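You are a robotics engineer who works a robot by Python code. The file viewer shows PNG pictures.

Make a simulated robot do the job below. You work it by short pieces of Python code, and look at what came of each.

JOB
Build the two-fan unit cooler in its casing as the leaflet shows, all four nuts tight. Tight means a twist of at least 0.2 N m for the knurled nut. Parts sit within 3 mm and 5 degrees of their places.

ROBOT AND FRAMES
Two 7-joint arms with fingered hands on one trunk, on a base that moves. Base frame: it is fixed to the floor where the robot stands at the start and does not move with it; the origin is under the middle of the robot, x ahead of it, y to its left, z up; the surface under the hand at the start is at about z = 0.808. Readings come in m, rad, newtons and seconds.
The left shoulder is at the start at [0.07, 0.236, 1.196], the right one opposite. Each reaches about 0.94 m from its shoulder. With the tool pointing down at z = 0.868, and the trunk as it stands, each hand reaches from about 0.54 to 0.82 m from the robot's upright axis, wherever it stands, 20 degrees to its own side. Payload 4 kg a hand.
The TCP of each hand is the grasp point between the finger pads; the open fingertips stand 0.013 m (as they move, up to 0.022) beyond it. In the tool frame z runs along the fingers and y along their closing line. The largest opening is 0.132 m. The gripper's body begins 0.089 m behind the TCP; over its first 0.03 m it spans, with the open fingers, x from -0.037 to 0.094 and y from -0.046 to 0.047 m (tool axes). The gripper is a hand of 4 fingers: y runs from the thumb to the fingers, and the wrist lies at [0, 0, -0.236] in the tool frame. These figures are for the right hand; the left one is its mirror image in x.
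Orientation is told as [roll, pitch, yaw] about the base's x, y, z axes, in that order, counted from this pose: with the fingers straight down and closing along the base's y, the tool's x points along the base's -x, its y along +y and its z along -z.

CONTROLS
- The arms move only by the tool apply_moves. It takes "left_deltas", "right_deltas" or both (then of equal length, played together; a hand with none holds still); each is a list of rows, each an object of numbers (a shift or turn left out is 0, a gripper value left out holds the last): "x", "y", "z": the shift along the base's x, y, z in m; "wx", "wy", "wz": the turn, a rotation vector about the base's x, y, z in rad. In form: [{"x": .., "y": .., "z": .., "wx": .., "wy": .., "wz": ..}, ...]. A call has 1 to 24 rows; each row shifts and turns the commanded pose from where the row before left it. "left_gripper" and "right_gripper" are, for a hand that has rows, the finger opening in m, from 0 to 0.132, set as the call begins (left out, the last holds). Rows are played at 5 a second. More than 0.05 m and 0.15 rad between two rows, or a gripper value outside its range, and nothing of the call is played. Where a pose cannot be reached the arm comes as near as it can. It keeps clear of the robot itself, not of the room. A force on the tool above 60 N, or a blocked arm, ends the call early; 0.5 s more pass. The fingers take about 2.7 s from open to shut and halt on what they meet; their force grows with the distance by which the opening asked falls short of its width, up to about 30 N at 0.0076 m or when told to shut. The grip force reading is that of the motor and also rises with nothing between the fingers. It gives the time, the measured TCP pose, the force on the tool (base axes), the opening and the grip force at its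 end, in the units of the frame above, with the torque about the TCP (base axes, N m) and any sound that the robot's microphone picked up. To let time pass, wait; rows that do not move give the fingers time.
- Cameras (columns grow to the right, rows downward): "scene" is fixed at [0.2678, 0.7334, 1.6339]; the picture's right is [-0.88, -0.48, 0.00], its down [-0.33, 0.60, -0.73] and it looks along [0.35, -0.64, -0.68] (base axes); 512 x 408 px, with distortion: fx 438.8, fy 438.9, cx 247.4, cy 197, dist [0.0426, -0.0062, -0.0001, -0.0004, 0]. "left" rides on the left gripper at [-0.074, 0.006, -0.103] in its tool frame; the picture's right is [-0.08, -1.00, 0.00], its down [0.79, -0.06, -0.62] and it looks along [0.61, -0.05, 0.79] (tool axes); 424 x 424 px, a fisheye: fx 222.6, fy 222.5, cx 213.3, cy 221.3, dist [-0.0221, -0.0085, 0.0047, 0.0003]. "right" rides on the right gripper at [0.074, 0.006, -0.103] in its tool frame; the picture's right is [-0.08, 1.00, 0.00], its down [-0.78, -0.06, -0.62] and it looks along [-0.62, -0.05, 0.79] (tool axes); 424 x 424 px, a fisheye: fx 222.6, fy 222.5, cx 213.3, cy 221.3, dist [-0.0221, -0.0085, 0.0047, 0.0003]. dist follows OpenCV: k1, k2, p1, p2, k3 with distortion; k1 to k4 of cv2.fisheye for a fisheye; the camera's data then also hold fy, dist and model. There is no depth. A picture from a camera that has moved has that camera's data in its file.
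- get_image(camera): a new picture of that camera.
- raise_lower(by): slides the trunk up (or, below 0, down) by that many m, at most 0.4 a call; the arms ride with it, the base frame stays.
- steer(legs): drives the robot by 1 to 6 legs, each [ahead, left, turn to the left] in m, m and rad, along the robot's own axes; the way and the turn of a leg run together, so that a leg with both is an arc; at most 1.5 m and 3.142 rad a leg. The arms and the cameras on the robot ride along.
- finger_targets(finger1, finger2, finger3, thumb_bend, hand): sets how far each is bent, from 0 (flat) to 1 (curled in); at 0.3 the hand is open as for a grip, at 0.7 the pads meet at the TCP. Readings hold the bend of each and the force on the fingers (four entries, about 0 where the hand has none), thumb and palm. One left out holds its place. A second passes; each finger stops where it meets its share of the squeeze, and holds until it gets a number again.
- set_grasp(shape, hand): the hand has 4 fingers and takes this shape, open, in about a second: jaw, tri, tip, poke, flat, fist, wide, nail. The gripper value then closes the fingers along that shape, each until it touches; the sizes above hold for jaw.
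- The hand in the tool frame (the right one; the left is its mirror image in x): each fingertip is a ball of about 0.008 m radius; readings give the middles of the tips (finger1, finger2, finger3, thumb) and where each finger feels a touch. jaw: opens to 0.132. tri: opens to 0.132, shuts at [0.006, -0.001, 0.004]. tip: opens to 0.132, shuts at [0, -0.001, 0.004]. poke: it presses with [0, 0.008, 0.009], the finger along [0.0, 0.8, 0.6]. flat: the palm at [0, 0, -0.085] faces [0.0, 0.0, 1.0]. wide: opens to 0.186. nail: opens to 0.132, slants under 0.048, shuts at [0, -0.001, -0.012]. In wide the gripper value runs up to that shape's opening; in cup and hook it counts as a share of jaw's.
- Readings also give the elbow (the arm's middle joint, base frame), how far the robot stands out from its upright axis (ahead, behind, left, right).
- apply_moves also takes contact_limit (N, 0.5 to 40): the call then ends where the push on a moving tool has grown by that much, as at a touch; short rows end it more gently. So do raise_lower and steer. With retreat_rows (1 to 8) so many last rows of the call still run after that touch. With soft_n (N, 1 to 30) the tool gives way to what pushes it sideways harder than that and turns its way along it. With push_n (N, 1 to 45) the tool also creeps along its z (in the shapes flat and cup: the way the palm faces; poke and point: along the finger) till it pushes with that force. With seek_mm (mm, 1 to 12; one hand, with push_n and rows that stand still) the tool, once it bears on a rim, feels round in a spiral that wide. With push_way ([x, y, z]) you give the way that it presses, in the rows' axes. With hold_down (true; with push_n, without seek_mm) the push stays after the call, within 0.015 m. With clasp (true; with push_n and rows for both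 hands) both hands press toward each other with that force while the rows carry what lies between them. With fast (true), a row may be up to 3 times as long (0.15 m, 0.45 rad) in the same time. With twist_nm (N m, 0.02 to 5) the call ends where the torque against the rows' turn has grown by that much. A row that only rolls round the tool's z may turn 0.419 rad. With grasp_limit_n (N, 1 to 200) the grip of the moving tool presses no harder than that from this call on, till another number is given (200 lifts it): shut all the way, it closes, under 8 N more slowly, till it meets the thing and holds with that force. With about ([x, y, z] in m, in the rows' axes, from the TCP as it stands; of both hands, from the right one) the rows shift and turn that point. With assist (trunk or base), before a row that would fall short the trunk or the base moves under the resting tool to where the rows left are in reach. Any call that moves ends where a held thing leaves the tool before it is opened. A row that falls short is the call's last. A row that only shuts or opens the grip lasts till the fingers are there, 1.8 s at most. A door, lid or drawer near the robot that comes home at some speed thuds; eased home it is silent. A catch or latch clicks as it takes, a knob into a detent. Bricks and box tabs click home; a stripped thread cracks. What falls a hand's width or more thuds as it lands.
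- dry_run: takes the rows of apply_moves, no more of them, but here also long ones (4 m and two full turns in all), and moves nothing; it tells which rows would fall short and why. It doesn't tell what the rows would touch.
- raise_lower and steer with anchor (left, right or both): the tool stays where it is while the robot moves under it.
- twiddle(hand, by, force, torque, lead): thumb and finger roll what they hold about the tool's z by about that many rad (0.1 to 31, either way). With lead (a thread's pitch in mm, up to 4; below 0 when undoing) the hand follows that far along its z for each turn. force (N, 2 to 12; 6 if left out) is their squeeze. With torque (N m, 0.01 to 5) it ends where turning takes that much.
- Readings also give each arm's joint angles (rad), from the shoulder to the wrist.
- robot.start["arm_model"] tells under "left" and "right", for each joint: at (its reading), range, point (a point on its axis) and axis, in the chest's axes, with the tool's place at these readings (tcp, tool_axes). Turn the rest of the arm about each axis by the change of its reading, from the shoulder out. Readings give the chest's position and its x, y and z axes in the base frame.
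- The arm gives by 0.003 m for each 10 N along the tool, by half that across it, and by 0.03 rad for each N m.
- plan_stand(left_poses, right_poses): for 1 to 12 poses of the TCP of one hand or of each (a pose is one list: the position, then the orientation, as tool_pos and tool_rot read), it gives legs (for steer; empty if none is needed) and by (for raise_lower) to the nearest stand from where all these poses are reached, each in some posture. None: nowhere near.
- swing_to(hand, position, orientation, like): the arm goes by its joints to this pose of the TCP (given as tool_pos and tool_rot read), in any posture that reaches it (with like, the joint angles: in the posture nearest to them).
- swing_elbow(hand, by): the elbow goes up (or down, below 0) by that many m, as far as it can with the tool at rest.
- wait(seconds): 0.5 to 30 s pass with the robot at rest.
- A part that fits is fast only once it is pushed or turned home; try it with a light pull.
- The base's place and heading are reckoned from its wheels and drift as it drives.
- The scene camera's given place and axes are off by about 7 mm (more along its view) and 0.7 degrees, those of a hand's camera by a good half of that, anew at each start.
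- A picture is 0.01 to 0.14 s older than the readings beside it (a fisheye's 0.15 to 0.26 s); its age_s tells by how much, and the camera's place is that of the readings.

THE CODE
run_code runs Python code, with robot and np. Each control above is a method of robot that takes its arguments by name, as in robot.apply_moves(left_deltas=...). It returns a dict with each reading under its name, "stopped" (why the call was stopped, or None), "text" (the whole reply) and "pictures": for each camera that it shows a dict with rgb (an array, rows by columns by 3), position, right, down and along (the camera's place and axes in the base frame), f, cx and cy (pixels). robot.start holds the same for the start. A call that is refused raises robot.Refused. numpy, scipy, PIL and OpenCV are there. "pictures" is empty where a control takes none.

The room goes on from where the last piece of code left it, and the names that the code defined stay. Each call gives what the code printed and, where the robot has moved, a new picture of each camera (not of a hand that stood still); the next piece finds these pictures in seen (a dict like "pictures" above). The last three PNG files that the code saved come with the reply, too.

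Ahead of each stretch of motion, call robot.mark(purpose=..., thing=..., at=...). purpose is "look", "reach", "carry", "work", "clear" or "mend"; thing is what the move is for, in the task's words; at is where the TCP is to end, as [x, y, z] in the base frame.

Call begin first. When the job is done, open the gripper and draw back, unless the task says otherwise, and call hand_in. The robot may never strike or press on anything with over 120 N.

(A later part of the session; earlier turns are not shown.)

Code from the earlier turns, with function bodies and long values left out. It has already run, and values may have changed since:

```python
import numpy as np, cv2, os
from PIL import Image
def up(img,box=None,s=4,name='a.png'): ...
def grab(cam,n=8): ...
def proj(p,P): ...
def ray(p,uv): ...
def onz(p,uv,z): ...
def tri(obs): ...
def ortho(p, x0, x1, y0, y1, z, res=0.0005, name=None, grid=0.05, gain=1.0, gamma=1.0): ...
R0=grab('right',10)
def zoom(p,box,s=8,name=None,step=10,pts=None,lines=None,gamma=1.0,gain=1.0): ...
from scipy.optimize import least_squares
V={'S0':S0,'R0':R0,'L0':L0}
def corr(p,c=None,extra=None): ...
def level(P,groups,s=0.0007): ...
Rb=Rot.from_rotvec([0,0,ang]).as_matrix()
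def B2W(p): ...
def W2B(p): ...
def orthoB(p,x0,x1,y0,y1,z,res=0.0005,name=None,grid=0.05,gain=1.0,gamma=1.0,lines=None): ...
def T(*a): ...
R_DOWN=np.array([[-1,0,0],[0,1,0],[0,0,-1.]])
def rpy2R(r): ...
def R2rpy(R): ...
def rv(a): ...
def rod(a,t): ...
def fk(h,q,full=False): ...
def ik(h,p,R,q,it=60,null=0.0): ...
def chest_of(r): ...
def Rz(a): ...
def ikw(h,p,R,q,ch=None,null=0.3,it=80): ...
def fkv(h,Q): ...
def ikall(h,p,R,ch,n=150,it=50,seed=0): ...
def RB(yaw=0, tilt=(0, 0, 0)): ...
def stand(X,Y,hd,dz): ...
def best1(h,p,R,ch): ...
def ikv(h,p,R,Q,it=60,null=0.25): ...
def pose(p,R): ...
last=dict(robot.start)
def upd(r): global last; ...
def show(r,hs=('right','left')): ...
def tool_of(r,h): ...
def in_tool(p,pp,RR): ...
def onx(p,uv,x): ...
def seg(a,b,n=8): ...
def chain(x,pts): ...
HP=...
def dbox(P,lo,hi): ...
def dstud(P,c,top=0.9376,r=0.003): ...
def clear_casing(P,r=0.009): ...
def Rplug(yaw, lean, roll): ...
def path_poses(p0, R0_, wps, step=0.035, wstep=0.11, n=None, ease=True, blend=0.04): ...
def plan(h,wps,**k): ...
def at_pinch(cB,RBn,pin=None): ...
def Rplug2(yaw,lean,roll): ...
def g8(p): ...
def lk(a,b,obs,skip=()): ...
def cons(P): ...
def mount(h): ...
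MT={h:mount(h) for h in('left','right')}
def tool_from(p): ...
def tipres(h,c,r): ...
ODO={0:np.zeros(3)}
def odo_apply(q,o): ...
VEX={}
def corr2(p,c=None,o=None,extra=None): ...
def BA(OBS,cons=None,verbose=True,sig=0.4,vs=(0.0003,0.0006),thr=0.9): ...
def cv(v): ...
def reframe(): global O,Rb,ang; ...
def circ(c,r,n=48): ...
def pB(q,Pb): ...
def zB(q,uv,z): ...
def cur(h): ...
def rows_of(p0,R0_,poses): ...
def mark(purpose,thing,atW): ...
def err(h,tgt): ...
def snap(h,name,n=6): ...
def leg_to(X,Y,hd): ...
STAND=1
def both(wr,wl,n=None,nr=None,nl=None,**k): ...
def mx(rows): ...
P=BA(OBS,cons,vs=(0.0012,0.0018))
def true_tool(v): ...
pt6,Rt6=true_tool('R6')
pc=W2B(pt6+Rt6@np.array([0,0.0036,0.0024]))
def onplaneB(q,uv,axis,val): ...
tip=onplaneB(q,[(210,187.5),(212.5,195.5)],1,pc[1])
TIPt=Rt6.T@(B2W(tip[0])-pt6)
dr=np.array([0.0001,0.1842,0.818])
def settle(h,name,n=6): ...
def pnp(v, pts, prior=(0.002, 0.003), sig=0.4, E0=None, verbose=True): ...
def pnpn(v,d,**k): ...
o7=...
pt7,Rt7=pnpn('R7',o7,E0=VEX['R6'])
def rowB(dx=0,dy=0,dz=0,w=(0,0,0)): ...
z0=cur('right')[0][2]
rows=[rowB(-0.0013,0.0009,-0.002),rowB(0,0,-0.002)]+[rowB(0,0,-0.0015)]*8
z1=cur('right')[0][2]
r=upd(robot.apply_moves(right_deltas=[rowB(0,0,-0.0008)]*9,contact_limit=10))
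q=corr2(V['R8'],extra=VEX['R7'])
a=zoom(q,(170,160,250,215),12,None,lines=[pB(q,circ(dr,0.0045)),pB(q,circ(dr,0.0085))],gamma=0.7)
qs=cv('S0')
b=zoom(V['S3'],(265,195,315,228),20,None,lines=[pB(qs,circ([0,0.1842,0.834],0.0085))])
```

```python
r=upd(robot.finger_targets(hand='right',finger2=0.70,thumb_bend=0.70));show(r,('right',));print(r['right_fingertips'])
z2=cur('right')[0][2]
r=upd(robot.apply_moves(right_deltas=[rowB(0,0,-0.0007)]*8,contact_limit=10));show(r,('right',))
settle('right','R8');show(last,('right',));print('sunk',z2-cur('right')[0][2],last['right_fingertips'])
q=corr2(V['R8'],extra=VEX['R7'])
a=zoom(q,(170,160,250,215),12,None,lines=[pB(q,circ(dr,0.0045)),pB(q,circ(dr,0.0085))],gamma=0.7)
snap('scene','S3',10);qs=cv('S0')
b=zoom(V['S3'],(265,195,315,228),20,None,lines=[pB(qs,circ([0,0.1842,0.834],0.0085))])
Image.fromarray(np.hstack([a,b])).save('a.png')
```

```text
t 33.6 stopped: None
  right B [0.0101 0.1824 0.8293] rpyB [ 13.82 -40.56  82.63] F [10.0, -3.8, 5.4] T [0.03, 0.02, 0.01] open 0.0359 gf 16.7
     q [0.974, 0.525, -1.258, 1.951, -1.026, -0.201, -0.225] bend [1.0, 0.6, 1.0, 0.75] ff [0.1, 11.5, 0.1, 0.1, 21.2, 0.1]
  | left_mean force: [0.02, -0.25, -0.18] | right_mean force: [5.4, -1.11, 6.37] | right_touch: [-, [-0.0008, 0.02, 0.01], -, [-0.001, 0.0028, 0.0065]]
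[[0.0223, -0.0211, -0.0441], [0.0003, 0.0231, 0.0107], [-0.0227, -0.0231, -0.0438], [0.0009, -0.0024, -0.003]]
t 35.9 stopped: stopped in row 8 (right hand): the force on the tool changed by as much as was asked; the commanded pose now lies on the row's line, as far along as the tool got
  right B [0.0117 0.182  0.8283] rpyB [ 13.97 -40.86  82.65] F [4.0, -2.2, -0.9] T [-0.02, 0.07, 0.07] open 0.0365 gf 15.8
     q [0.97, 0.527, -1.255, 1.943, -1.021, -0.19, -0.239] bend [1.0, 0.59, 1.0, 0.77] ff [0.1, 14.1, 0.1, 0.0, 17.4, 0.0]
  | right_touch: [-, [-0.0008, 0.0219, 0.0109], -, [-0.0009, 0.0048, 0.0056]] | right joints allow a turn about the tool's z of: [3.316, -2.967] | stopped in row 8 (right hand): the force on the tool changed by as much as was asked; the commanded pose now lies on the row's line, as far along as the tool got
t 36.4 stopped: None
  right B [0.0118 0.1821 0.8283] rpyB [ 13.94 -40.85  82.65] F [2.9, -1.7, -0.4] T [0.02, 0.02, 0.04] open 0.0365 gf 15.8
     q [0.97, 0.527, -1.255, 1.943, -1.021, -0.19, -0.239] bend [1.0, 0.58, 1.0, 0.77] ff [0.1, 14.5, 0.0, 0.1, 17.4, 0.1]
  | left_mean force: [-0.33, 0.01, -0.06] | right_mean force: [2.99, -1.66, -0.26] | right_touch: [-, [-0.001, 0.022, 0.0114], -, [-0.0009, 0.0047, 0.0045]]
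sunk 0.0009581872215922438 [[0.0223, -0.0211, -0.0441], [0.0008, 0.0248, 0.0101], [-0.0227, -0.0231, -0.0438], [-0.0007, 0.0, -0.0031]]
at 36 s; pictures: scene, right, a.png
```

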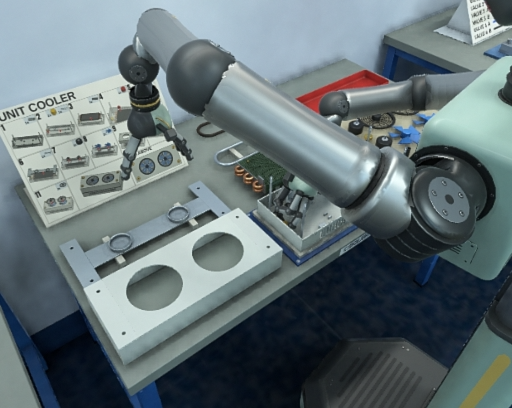

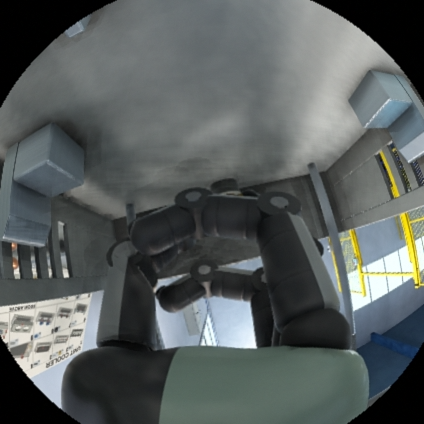

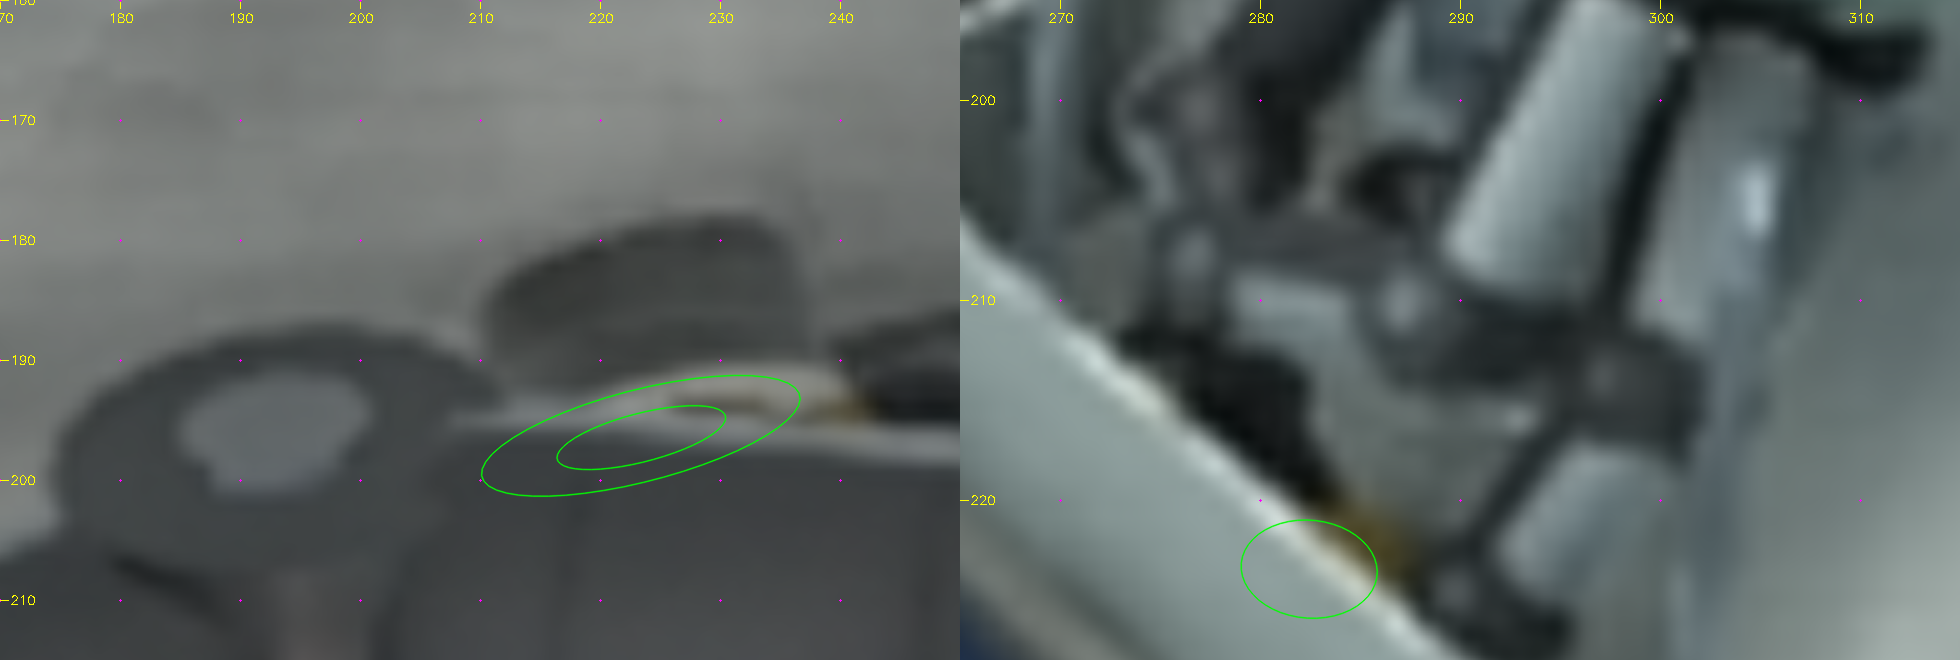

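```python
mark('work','yellow drain plug',cur('right')[0]+[0,0,0.025])
r=upd(robot.finger_targets(hand='right',finger2=0.55,thumb_bend=0.655));show(r,('right',));print(r['right_fingertips'])
if max(r['right_finger forces'][:5])<1.5:
    r=upd(robot.apply_moves(right_deltas=[rowB(-0.001,-0.001,0.006),rowB(-0.002,-0.002,0.009),rowB(-0.003,-0.002,0.009),rowB(-0.001,-0.001,0.004)]))
    settle('right','R9');show(last,('right',))
    q=corr2(V['R9'],extra=VEX['R7'])
    a=zoom(q,(170,130,260,205),12,None,lines=[pB(q,circ(dr,0.0085)),pB(q,circ(dr+[0,0,0.0155],0.0085))],gamma=0.7)
    snap('scene','S3',10)
    b=zoom(V['S3'],(265,195,310,240),20,None,lines=[pB(qs,circ([0,0.1842,0.834],0.0085))])
    Image.fromarray(np.hstack([a,b])).save('a.png')
```

```text
t 37.7 stopped: None
  right B [0.0106 0.1835 0.8299] rpyB [ 13.89 -40.93  82.68] F [-1.1, 0.0, -0.9] T [0.0, 0.01, -0.02] open 0.0314 gf 0.1
     q [0.969, 0.527, -1.257, 1.944, -1.019, -0.192, -0.237] bend [1.0, 0.55, 1.0, 0.66] ff [0.0, 0.1, 0.0, 0.1, 0.0, 0.0]
  | left_mean force: [-0.09, 0.19, -0.23] | right_mean force: [0.12, -0.46, 0.46]
[[0.0223, -0.0211, -0.0441], [0.0007, 0.0322, 0.0069], [-0.0227, -0.0231, -0.0438], [0.0004, -0.0104, -0.0039]]
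t 39.9 stopped: None
  right B [0.0032 0.1769 0.8553] rpyB [ 13.9  -40.88  82.64] F [-0.7, 0.5, -0.6] T [0.03, 0.02, 0.03] open 0.0324 gf 0.0
     q [1.002, 0.543, -1.227, 2.019, -1.066, -0.185, -0.152] bend [1.0, 0.55, 1.0, 0.67] ff [0.1, 0.1, 0.0, 0.0, 0.1, 0.0]
  | left_mean force: [-0.08, -0.44, 0.18] | right_mean force: [0.29, 0.11, 0.24]
at 40 s; pictures: scene, right, a.png
```

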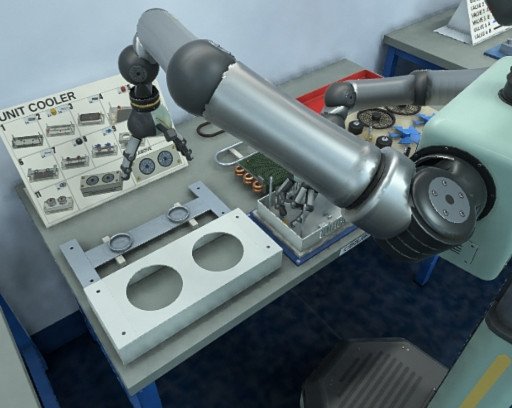

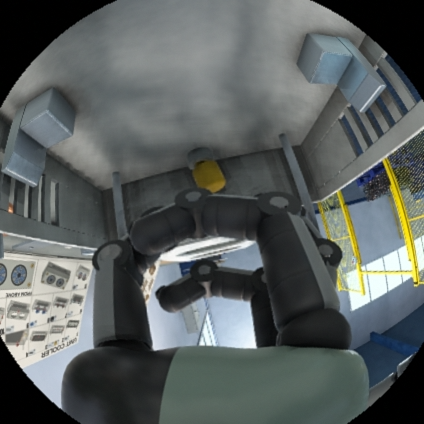

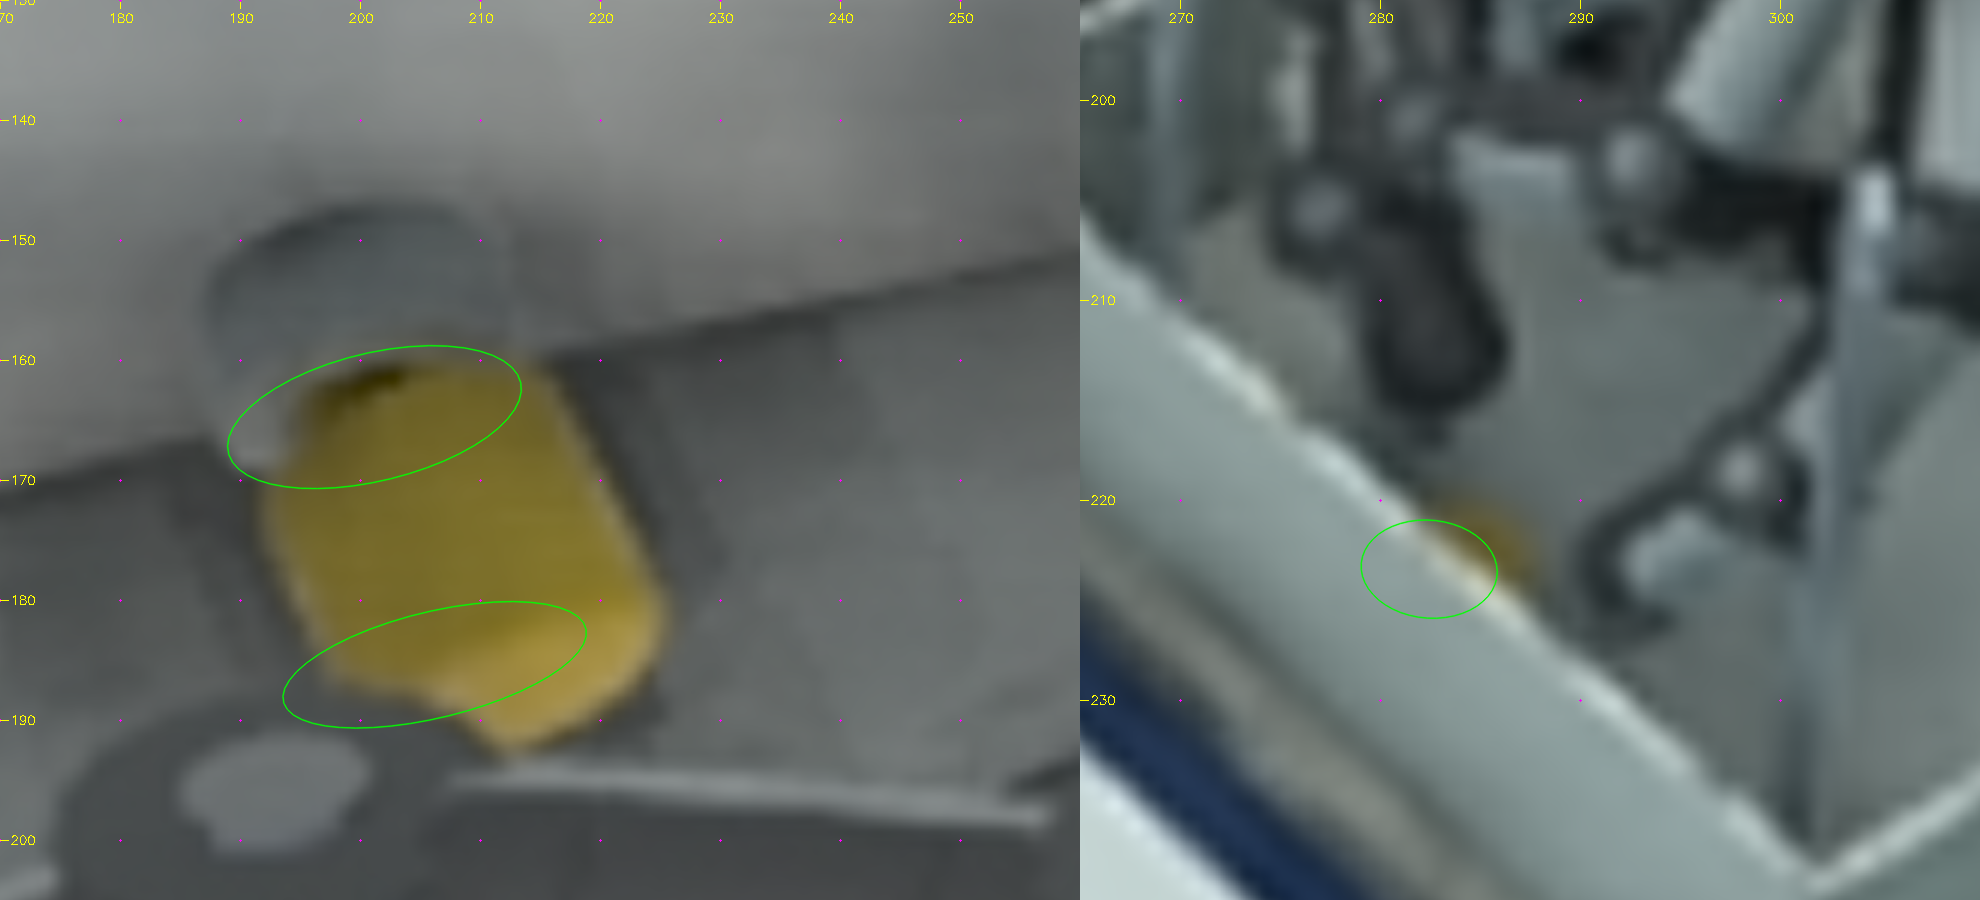

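```python
VEX['R9']=VEX['R7'].copy();pt9,Rt9=true_tool('R9')
Rpr=Rplug(90,40,3);F2=np.array([0,0.008,0.005])
w1=at_pinch([-0.001,0.1838,0.8525],Rpr,F2)
HP2=dict(HP);HP2['f2']=chain(0,[(0.032,-0.09),(0.036,-0.039),(0.021,-0.012),(0.008,0.005)])
for k,v in HP2.items():
    d=clear_casing((v-F2)@Rpr.T+[0.002,0.184,0.84-0.0075]);m=min(d,key=d.get);print(k,m,round(d[m],4),end=' | ')
mark('mend','yellow drain plug',w1[0]-[0,0,0.012])
r=upd(robot.finger_targets(hand='right',finger2=0.70));print(r['right_fingertips'],r['right_finger forces'])
rows=rows_of(pt9,Rt9,path_poses(pt9,Rt9,[w1],n=3));print(mx(rows))
r=upd(robot.apply_moves(right_deltas=rows));show(r,('right',));print(r['right_fingertips'])
z0=cur('right')[0][2]
rows=[rowB(0,0,-0.002)]*3+[rowB(0.0007,0,-0.0012)]*5+[rowB(0,0,-0.001)]*8
r=upd(robot.apply_moves(right_deltas=rows,contact_limit=14));show(r,('right',));print('sunk',z0-cur('right')[0][2],r['right_fingertips'])
settle('right','R10');show(last,('right',))
q=corr2(V['R10'],extra=VEX['R7'])
a=zoom(q,(170,130,260,205),12,None,lines=[pB(q,circ(dr,0.0085)),pB(q,circ(dr+[0,0,0.0155],0.0085))],gamma=0.7)
snap('scene','S3',10)
b=zoom(V['S3'],(265,195,310,240),20,None,lines=[pB(qs,circ([0,0.1842,0.834],0.0085))])
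Image.fromarray(np.hstack([a,b])).save('a.png')
```

```text
thumb BL 0.005 | f2 endL 0.005 | f1 floor 0.0351 | f3 BL 0.0142 | body BL 0.0272 | cam floor 0.044 | [[0.0223, -0.0211, -0.0441], [-0.0002, 0.0093, 0.0059], [-0.0227, -0.0231, -0.0438], [-0.0002, -0.0102, -0.0038]] [0.0, 0.1, 0.0, 0.1, 0.0, 0.0]
(3, np.float64(0.0036), np.float64(0.071))
t 41.7 stopped: None
  right B [0.0065 0.1834 0.8584] rpyB [  3.1  -39.95  89.87] F [-0.3, -0.3, 0.5] T [-0.02, 0.03, 0.01] open 0.0324 gf 0.1
     q [1.031, 0.52, -1.255, 2.068, -1.077, -0.326, -0.164] bend [1.0, 0.7, 1.0, 0.67] ff [0.1, 0.1, 0.1, 0.0, 0.0, 0.0]
  | right joints allow a turn about the tool's z of: [3.142, -2.967]
[[0.0223, -0.0211, -0.0441], [-0.0006, 0.0081, 0.005], [-0.0227, -0.0231, -0.0438], [-0.0002, -0.0102, -0.0038]]
t 45.1 stopped: stopped in row 14 (right hand): the force on the tool changed by as much as was asked; the commanded pose now lies on the row's line, as far along as the tool got
  right B [0.0131 0.181  0.8499] rpyB [  3.18 -40.88  89.53] F [0.8, 0.0, 3.0] T [0.05, -0.01, 0.01] open 0.0324 gf 1.9
     q [1.007, 0.531, -1.257, 2.047, -1.044, -0.326, -0.213] bend [1.0, 0.69, 1.0, 0.67] ff [0.0, 3.5, 0.0, 0.1, 0.1, 0.1]
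  | right_touch: [-, [0.0047, 0.0087, 0.0143], -, -] | right joints allow a turn about the tool's z of: [3.316, -2.967] | heard: snap | stopped in row 14 (right hand): the force on the tool changed by as much as was asked; the commanded pose now lies on the row's line, as far along as the tool got
sunk 0.00849900505084833 [[0.0223, -0.0211, -0.0441], [-0.0008, 0.0089, 0.0063], [-0.0227, -0.0231, -0.0438], [-0.0002, -0.0102, -0.0038]]
t 45.6 stopped: None
  right B [0.0128 0.1828 0.849 ] rpyB [  3.19 -40.08  90.03] F [-0.5, 1.1, 2.1] T [0.02, 0.01, -0.02] open 0.0324 gf 1.2
     q [1.014, 0.524, -1.262, 2.044, -1.056, -0.325, -0.209] bend [1.0, 0.71, 1.0, 0.67] ff [0.0, 2.1, 0.0, 0.0, 0.0, 0.0]
  | left_mean force: [-0.28, 0.09, 0.14] | right_mean force: [0.31, 0.53, 1.76] | right_touch: [-, [0.0049, 0.0059, 0.0137], -, -]
at 46 s; pictures: scene, right, a.png
```

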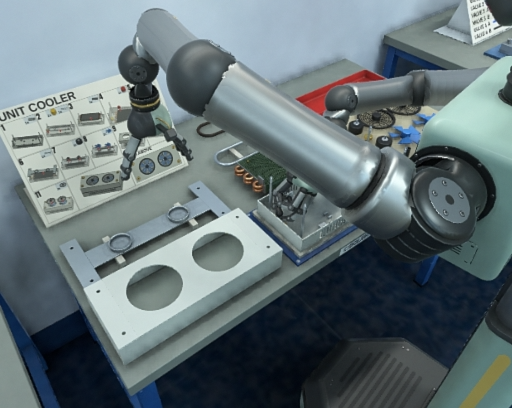

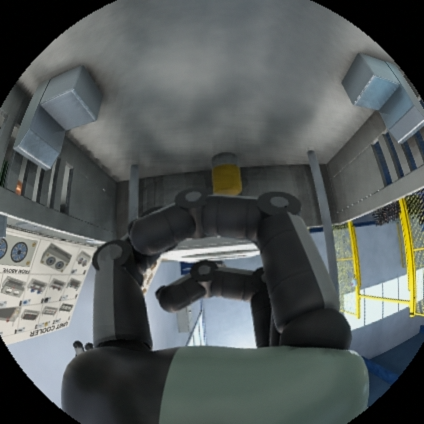

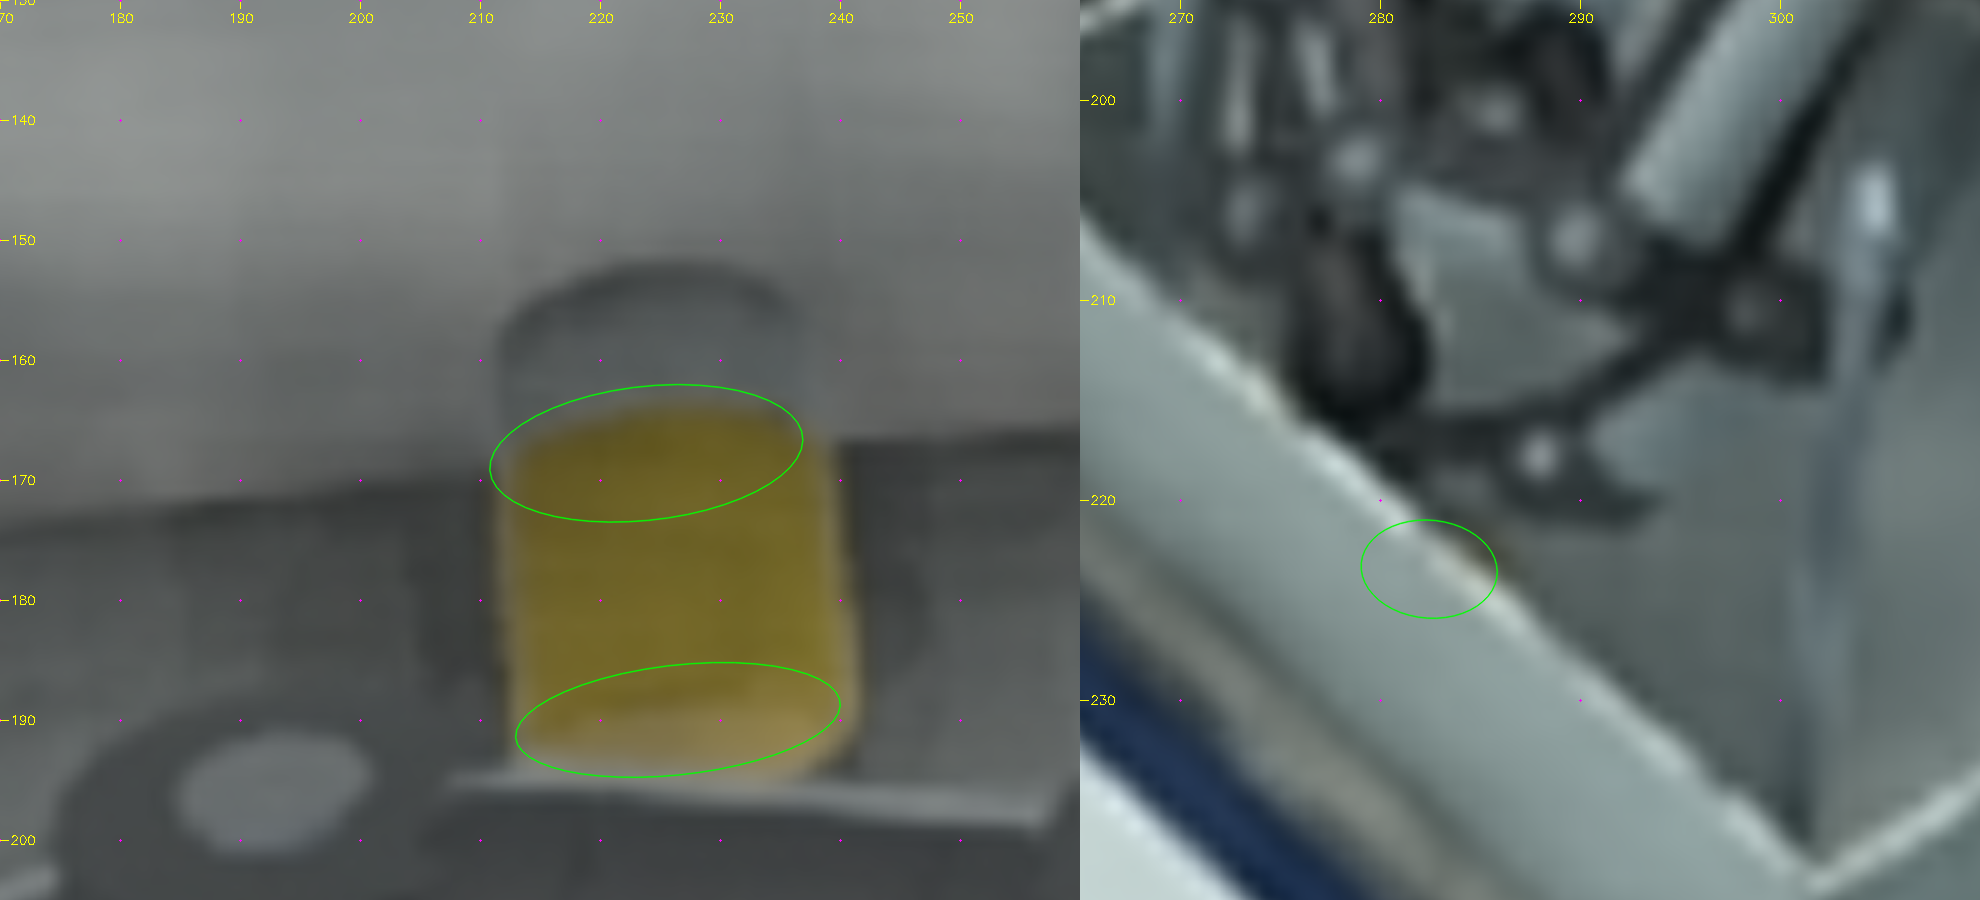

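```python
qt=corr(MT['right'])
print('open f1 DIP,PIP',onx(qt,[(344,176),(357,215)],0.023+0.0095))
print('open th DIP,PIP',onx(qt,[(90,224),(91,259)],0.0095))
print('.55 th DIP,PIP',onx(qt,[(133,220),(88,261)],0.0095),'f2 PIP',onx(qt,[(327,250)],0.0095))
print('curl f1',onx(qt,[(193,196),(279,202)],0.0325),'curl f3',onx(qt,[(204,269)],-0.0135))
Image.fromarray(np.hstack([zoom(R0,(60,140,160,360),5,gamma=0.6),zoom(R0,(280,140,380,360),5,gamma=0.6)])).save('a.png')
```

```text
open f1 DIP,PIP [[ 0.0325  0.0691 -0.0197]
 [ 0.0325  0.058  -0.0512]]
open th DIP,PIP [[ 0.0095 -0.0719 -0.016 ]
 [ 0.0095 -0.0575 -0.0445]]
.55 th DIP,PIP [[ 0.0095 -0.0425 -0.0151]
 [ 0.0095 -0.0588 -0.0459]] f2 PIP [[ 0.0095  0.053  -0.046 ]]
curl f1 [[ 0.0325 -0.0041 -0.0328]
 [ 0.0325  0.0286 -0.0405]] curl f3 [[-0.0135 -0.0045 -0.0319]]
at 46 s; pictures: a.png
```

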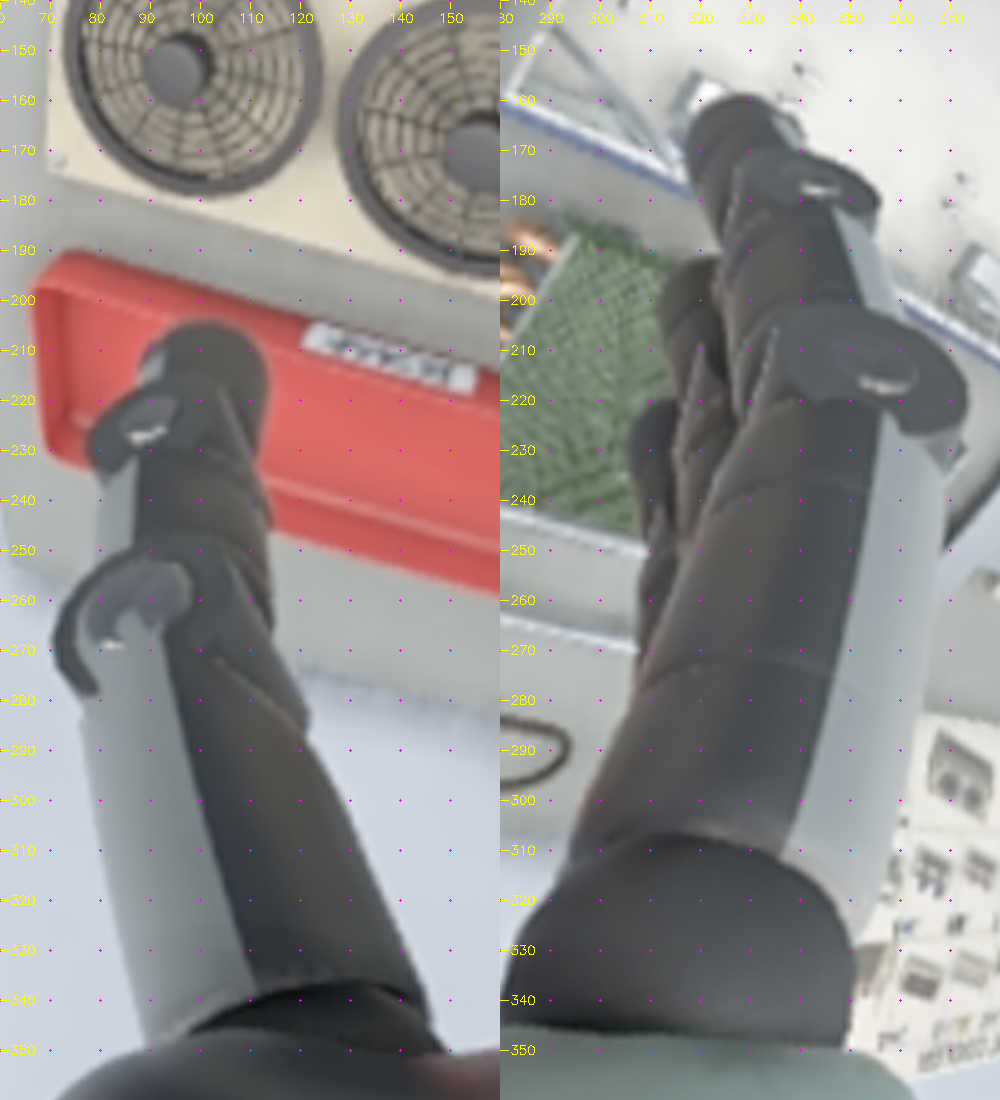

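```python
hov=(B2W([0.3243,0.010,0.872]),RB(90))
p0,R0_=cur('right')
w0=(B2W([0.008,0.145,0.895]),Rb@Rplug(90,35,2))
wps=[w0,(B2W([0.10,0.06,0.95]),Rb@Rplug(90,15,0)),(B2W([0.29,0.012,0.93]),RB(90)),hov]
ps=path_poses(p0,R0_,wps,step=0.032,blend=0.025);rows=rows_of(p0,R0_,ps);print(mx(rows))
d=robot.dry_run(right_deltas=rows);print(d['text'])
if d['text'].startswith('every'):
    mark('clear','yellow drain plug',ps[2][0])
    r=upd(robot.apply_moves(right_deltas=rows[:3]));show(r,('right',))
    mark('reach','heater',hov[0]-[0,0,0.042])
    r=upd(robot.apply_moves(right_deltas=rows[3:],right_gripper=0.086))
    settle('right','R11');show(last,('right',));err('right',hov);print(last['right_fingertips'],last['right_shape'])
    q=cv('R11')
    def heater_lines(c,z): return [np.vstack([seg([c[0]+s*0.035,c[1]-0.152,z],[c[0]+s*0.035,c[1]+0.129,z],30)]) for s in(-1,1)]+[circ([c[0],c[1]+0.129,z],0.035)[:24]]
    def coil_lines(c,z): 
        C=[[c[0]+a*0.0653,c[1]+b*0.1365,z] for a,b in((1,1),(1,-1),(-1,-1),(-1,1),(1,1))];return [seg(C[i],C[i+1],30) for i in range(4)]
    zoom(q,(0,0,424,350),3.5,'a.png',step=20,lines=[pB(q,l) for l in heater_lines((0.3208,0),0.8218)+coil_lines((0.1953,0),0.843)],pts=proj(q,[P[k] for k in P]))
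```

```text
(16, np.float64(0.031), np.float64(0.08))
every row is in reach
right fingertips at the last pose, as now bent (base frame): [[0.791, -0.302, 0.916], [0.774, -0.269, 0.868], [0.811, -0.26, 0.916], [0.791, -0.276, 0.876]]
t 46.7 stopped: None
  right B [0.022  0.1312 0.9026] rpyB [  1.3  -32.17  90.06] F [0.2, -0.3, 0.4] T [-0.03, 0.03, 0.0] open 0.0324 gf 0.0
     q [1.251, 0.576, -1.272, 2.164, -1.25, -0.202, 0.059] bend [1.0, 0.7, 1.0, 0.67] ff [0.0, 0.0, 0.0, 0.0, 0.0, 0.0]
  | right joints allow a turn about the tool's z of: [2.967, -3.142]
t 51.0 stopped: None
  right B [0.3235 0.0087 0.8717] rpyB [-0.39 -0.19 90.07] F [-0.5, 0.1, -0.6] T [-0.01, 0.01, -0.03] open 0.0843 gf 0.1
     q [1.758, 0.068, -2.206, 0.801, -1.218, 0.555, -0.621] bend [0.44, 0.44, 0.44, 0.45] ff [0.0, 0.0, 0.1, 0.0, 0.0, 0.0]
  | left_mean force: [-0.29, 0.23, -0.1] | right_mean force: [-0.06, 0.11, -0.11]
right err to aim mm [-0.8 -1.3 -0.3] deg [ 0.19 -0.39  0.07]
[[0.0226, 0.0514, 0.0047], [0.0002, 0.0507, 0.0051], [-0.0226, 0.0505, 0.0054], [-0.0002, -0.052, 0.0028]] jaw
at 51 s; pictures: scene, right, a.png
```

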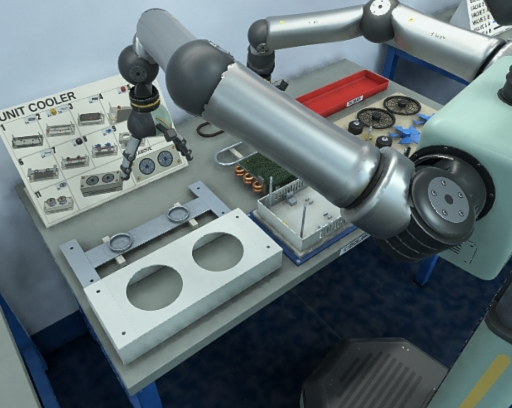

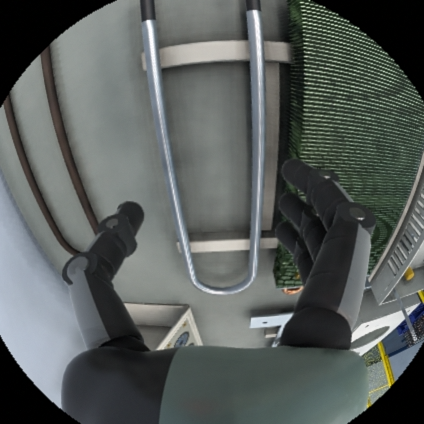

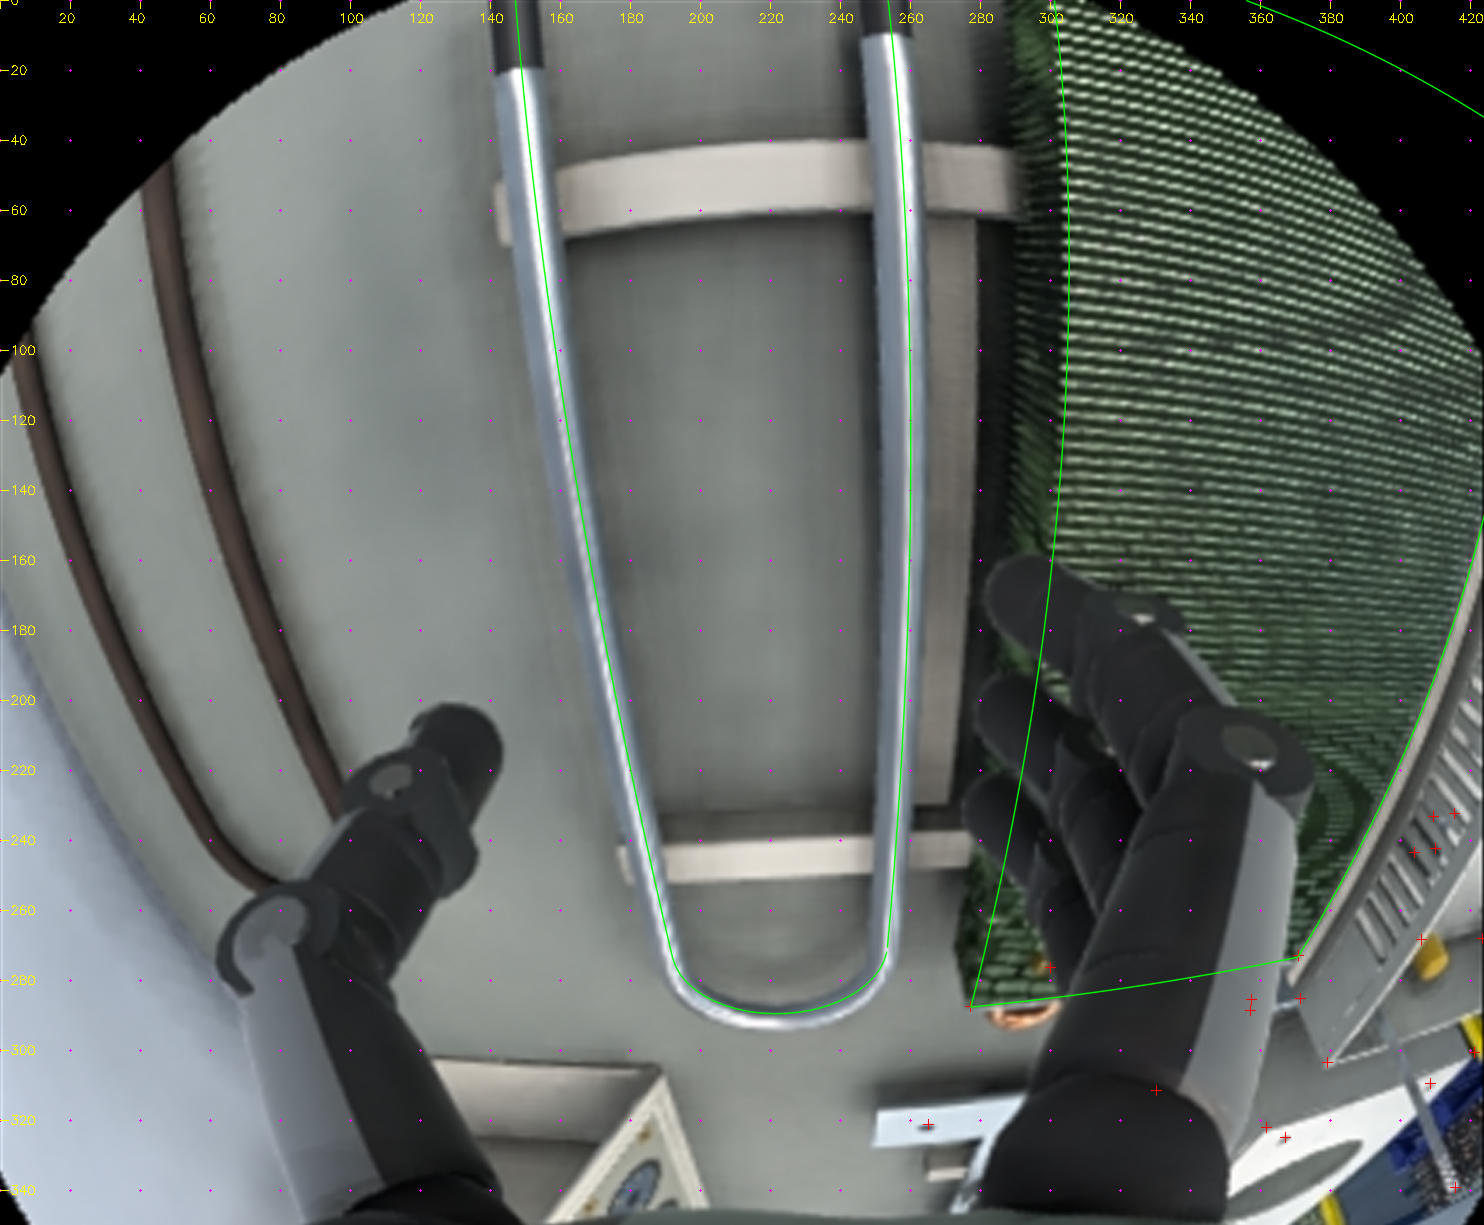

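```python
q=cv('R11');qt=corr(MT['right'])
print('f1 DIP,PIP',onx(qt,[(324,174),(357,213)],0.0325),'th',onx(qt,[(111.5,222.5),(77,263)],0.0095))
print('strip',onplaneB(q,[(261.5,229)],0,0.2745),zB(q,[(278.5,65),(271,229),(261.5,229)],0.811))
Image.fromarray(np.hstack([orthoB(q,0.24,0.38,-0.16,0.19,0.8218,0.00025,None,0.01)])).save('a.png')
zoom(q,(240,150,380,330),7,'b.png',gamma=0.6)
```

```text
f1 DIP,PIP [[ 0.0325  0.058  -0.0177]
 [ 0.0325  0.0587 -0.05  ]] th [[ 0.0095 -0.0562 -0.016 ]
 [ 0.0095 -0.0654 -0.0474]]
strip [[0.2745 0.0936 0.7912]] [[ 0.269  -0.0769  0.811 ]
 [ 0.2688  0.0772  0.811 ]
 [ 0.2788  0.0764  0.811 ]]
at 51 s; pictures: a.png, b.png
```

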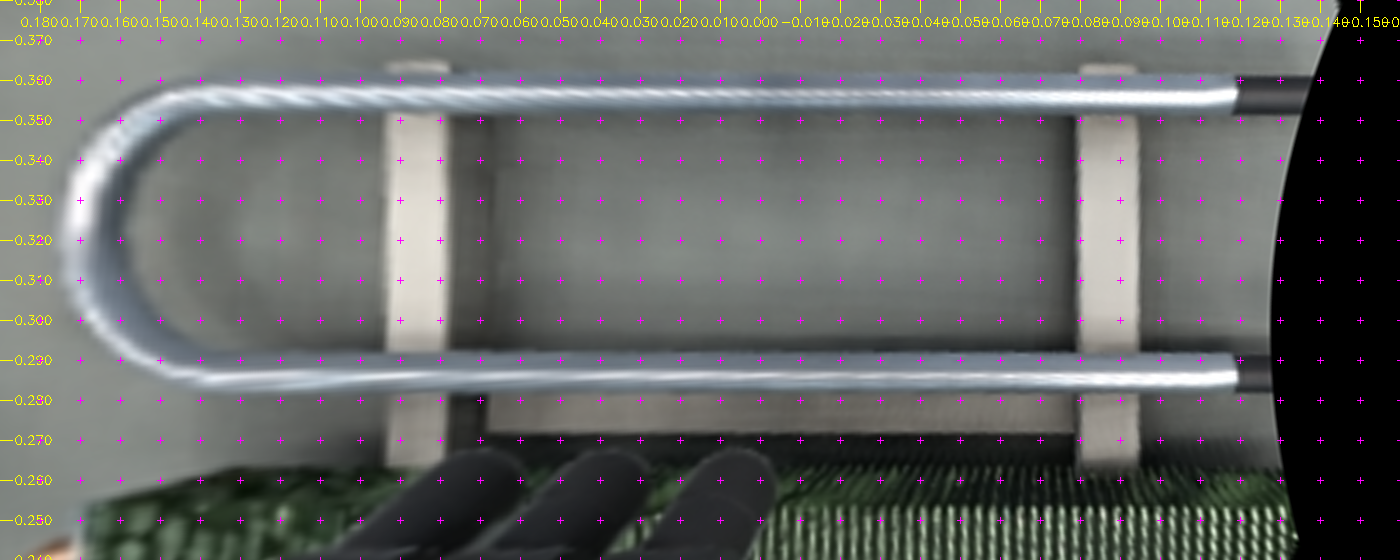

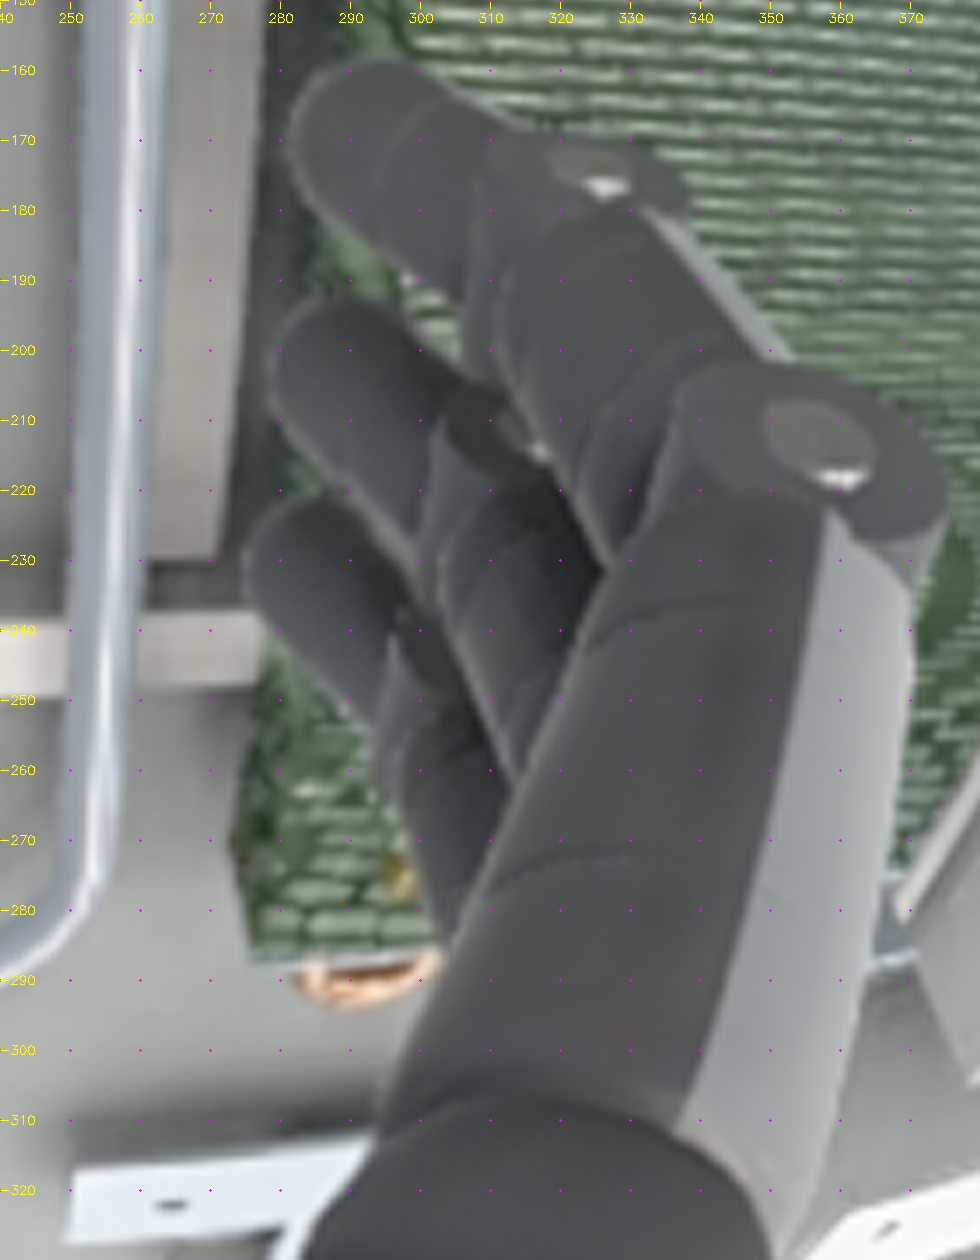

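```python
pt,Rt=true_tool('R11')
Rh=rv([0,np.radians(2.5),0])@Rz(np.pi/2)@R_DOWN
NEAR=np.array([0,0.0489,0.005])
w1=at_pinch([0.2751,0.012,0.8470],Rh,NEAR);w2=at_pinch([0.2751,0.012,0.8280],Rh,NEAR)
rows=rows_of(pt,Rt,path_poses(pt,Rt,[w1],n=3));print(mx(rows))
r=upd(robot.apply_moves(right_deltas=rows,right_gripper=0.082))
settle('right','R12');show(last,('right',));print(last['right_fingertips'])
q=cv('R12');pt,Rt=true_tool('R12')
print('tips',W2B(np.array(last['right_fingertips'])@Rt.T+pt))
im=orthoB(q,0.24,0.38,-0.12,0.06,0.8218,0.0002,None,0.01);im2=orthoB(q,0.24,0.38,-0.12,0.06,0.843,0.0002,None,0.01,gamma=0.7)
Image.fromarray(np.hstack([im,im2])).save('a.png')
```

```text
(3, np.float64(0.0108), np.float64(0.025))
t 53.2 stopped: None
  right B [0.3252 0.0117 0.8502] rpyB [ 2.57  0.08 89.95] F [-0.7, 0.2, 1.0] T [-0.02, 0.0, 0.0] open 0.0811 gf 0.1
     q [1.686, -0.04, -2.33, 0.599, -1.215, 0.716, -0.686] bend [0.45, 0.45, 0.45, 0.45] ff [0.0, 0.0, 0.0, 0.1, 0.0, 0.0]
  | left_mean force: [-0.34, 0.0, 0.34] | right_mean force: [0.18, -0.35, -0.06]
[[0.0225, 0.0489, 0.0055], [0.0001, 0.0489, 0.0052], [-0.0231, 0.0491, 0.0052], [0.0001, -0.0493, 0.0041]]
tips [[ 0.2761 -0.0108  0.8469]
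 [ 0.2762  0.0116  0.8472]
 [ 0.276   0.0348  0.8472]
 [ 0.3743  0.0116  0.8439]]
at 53 s; pictures: scene, right, a.png
```

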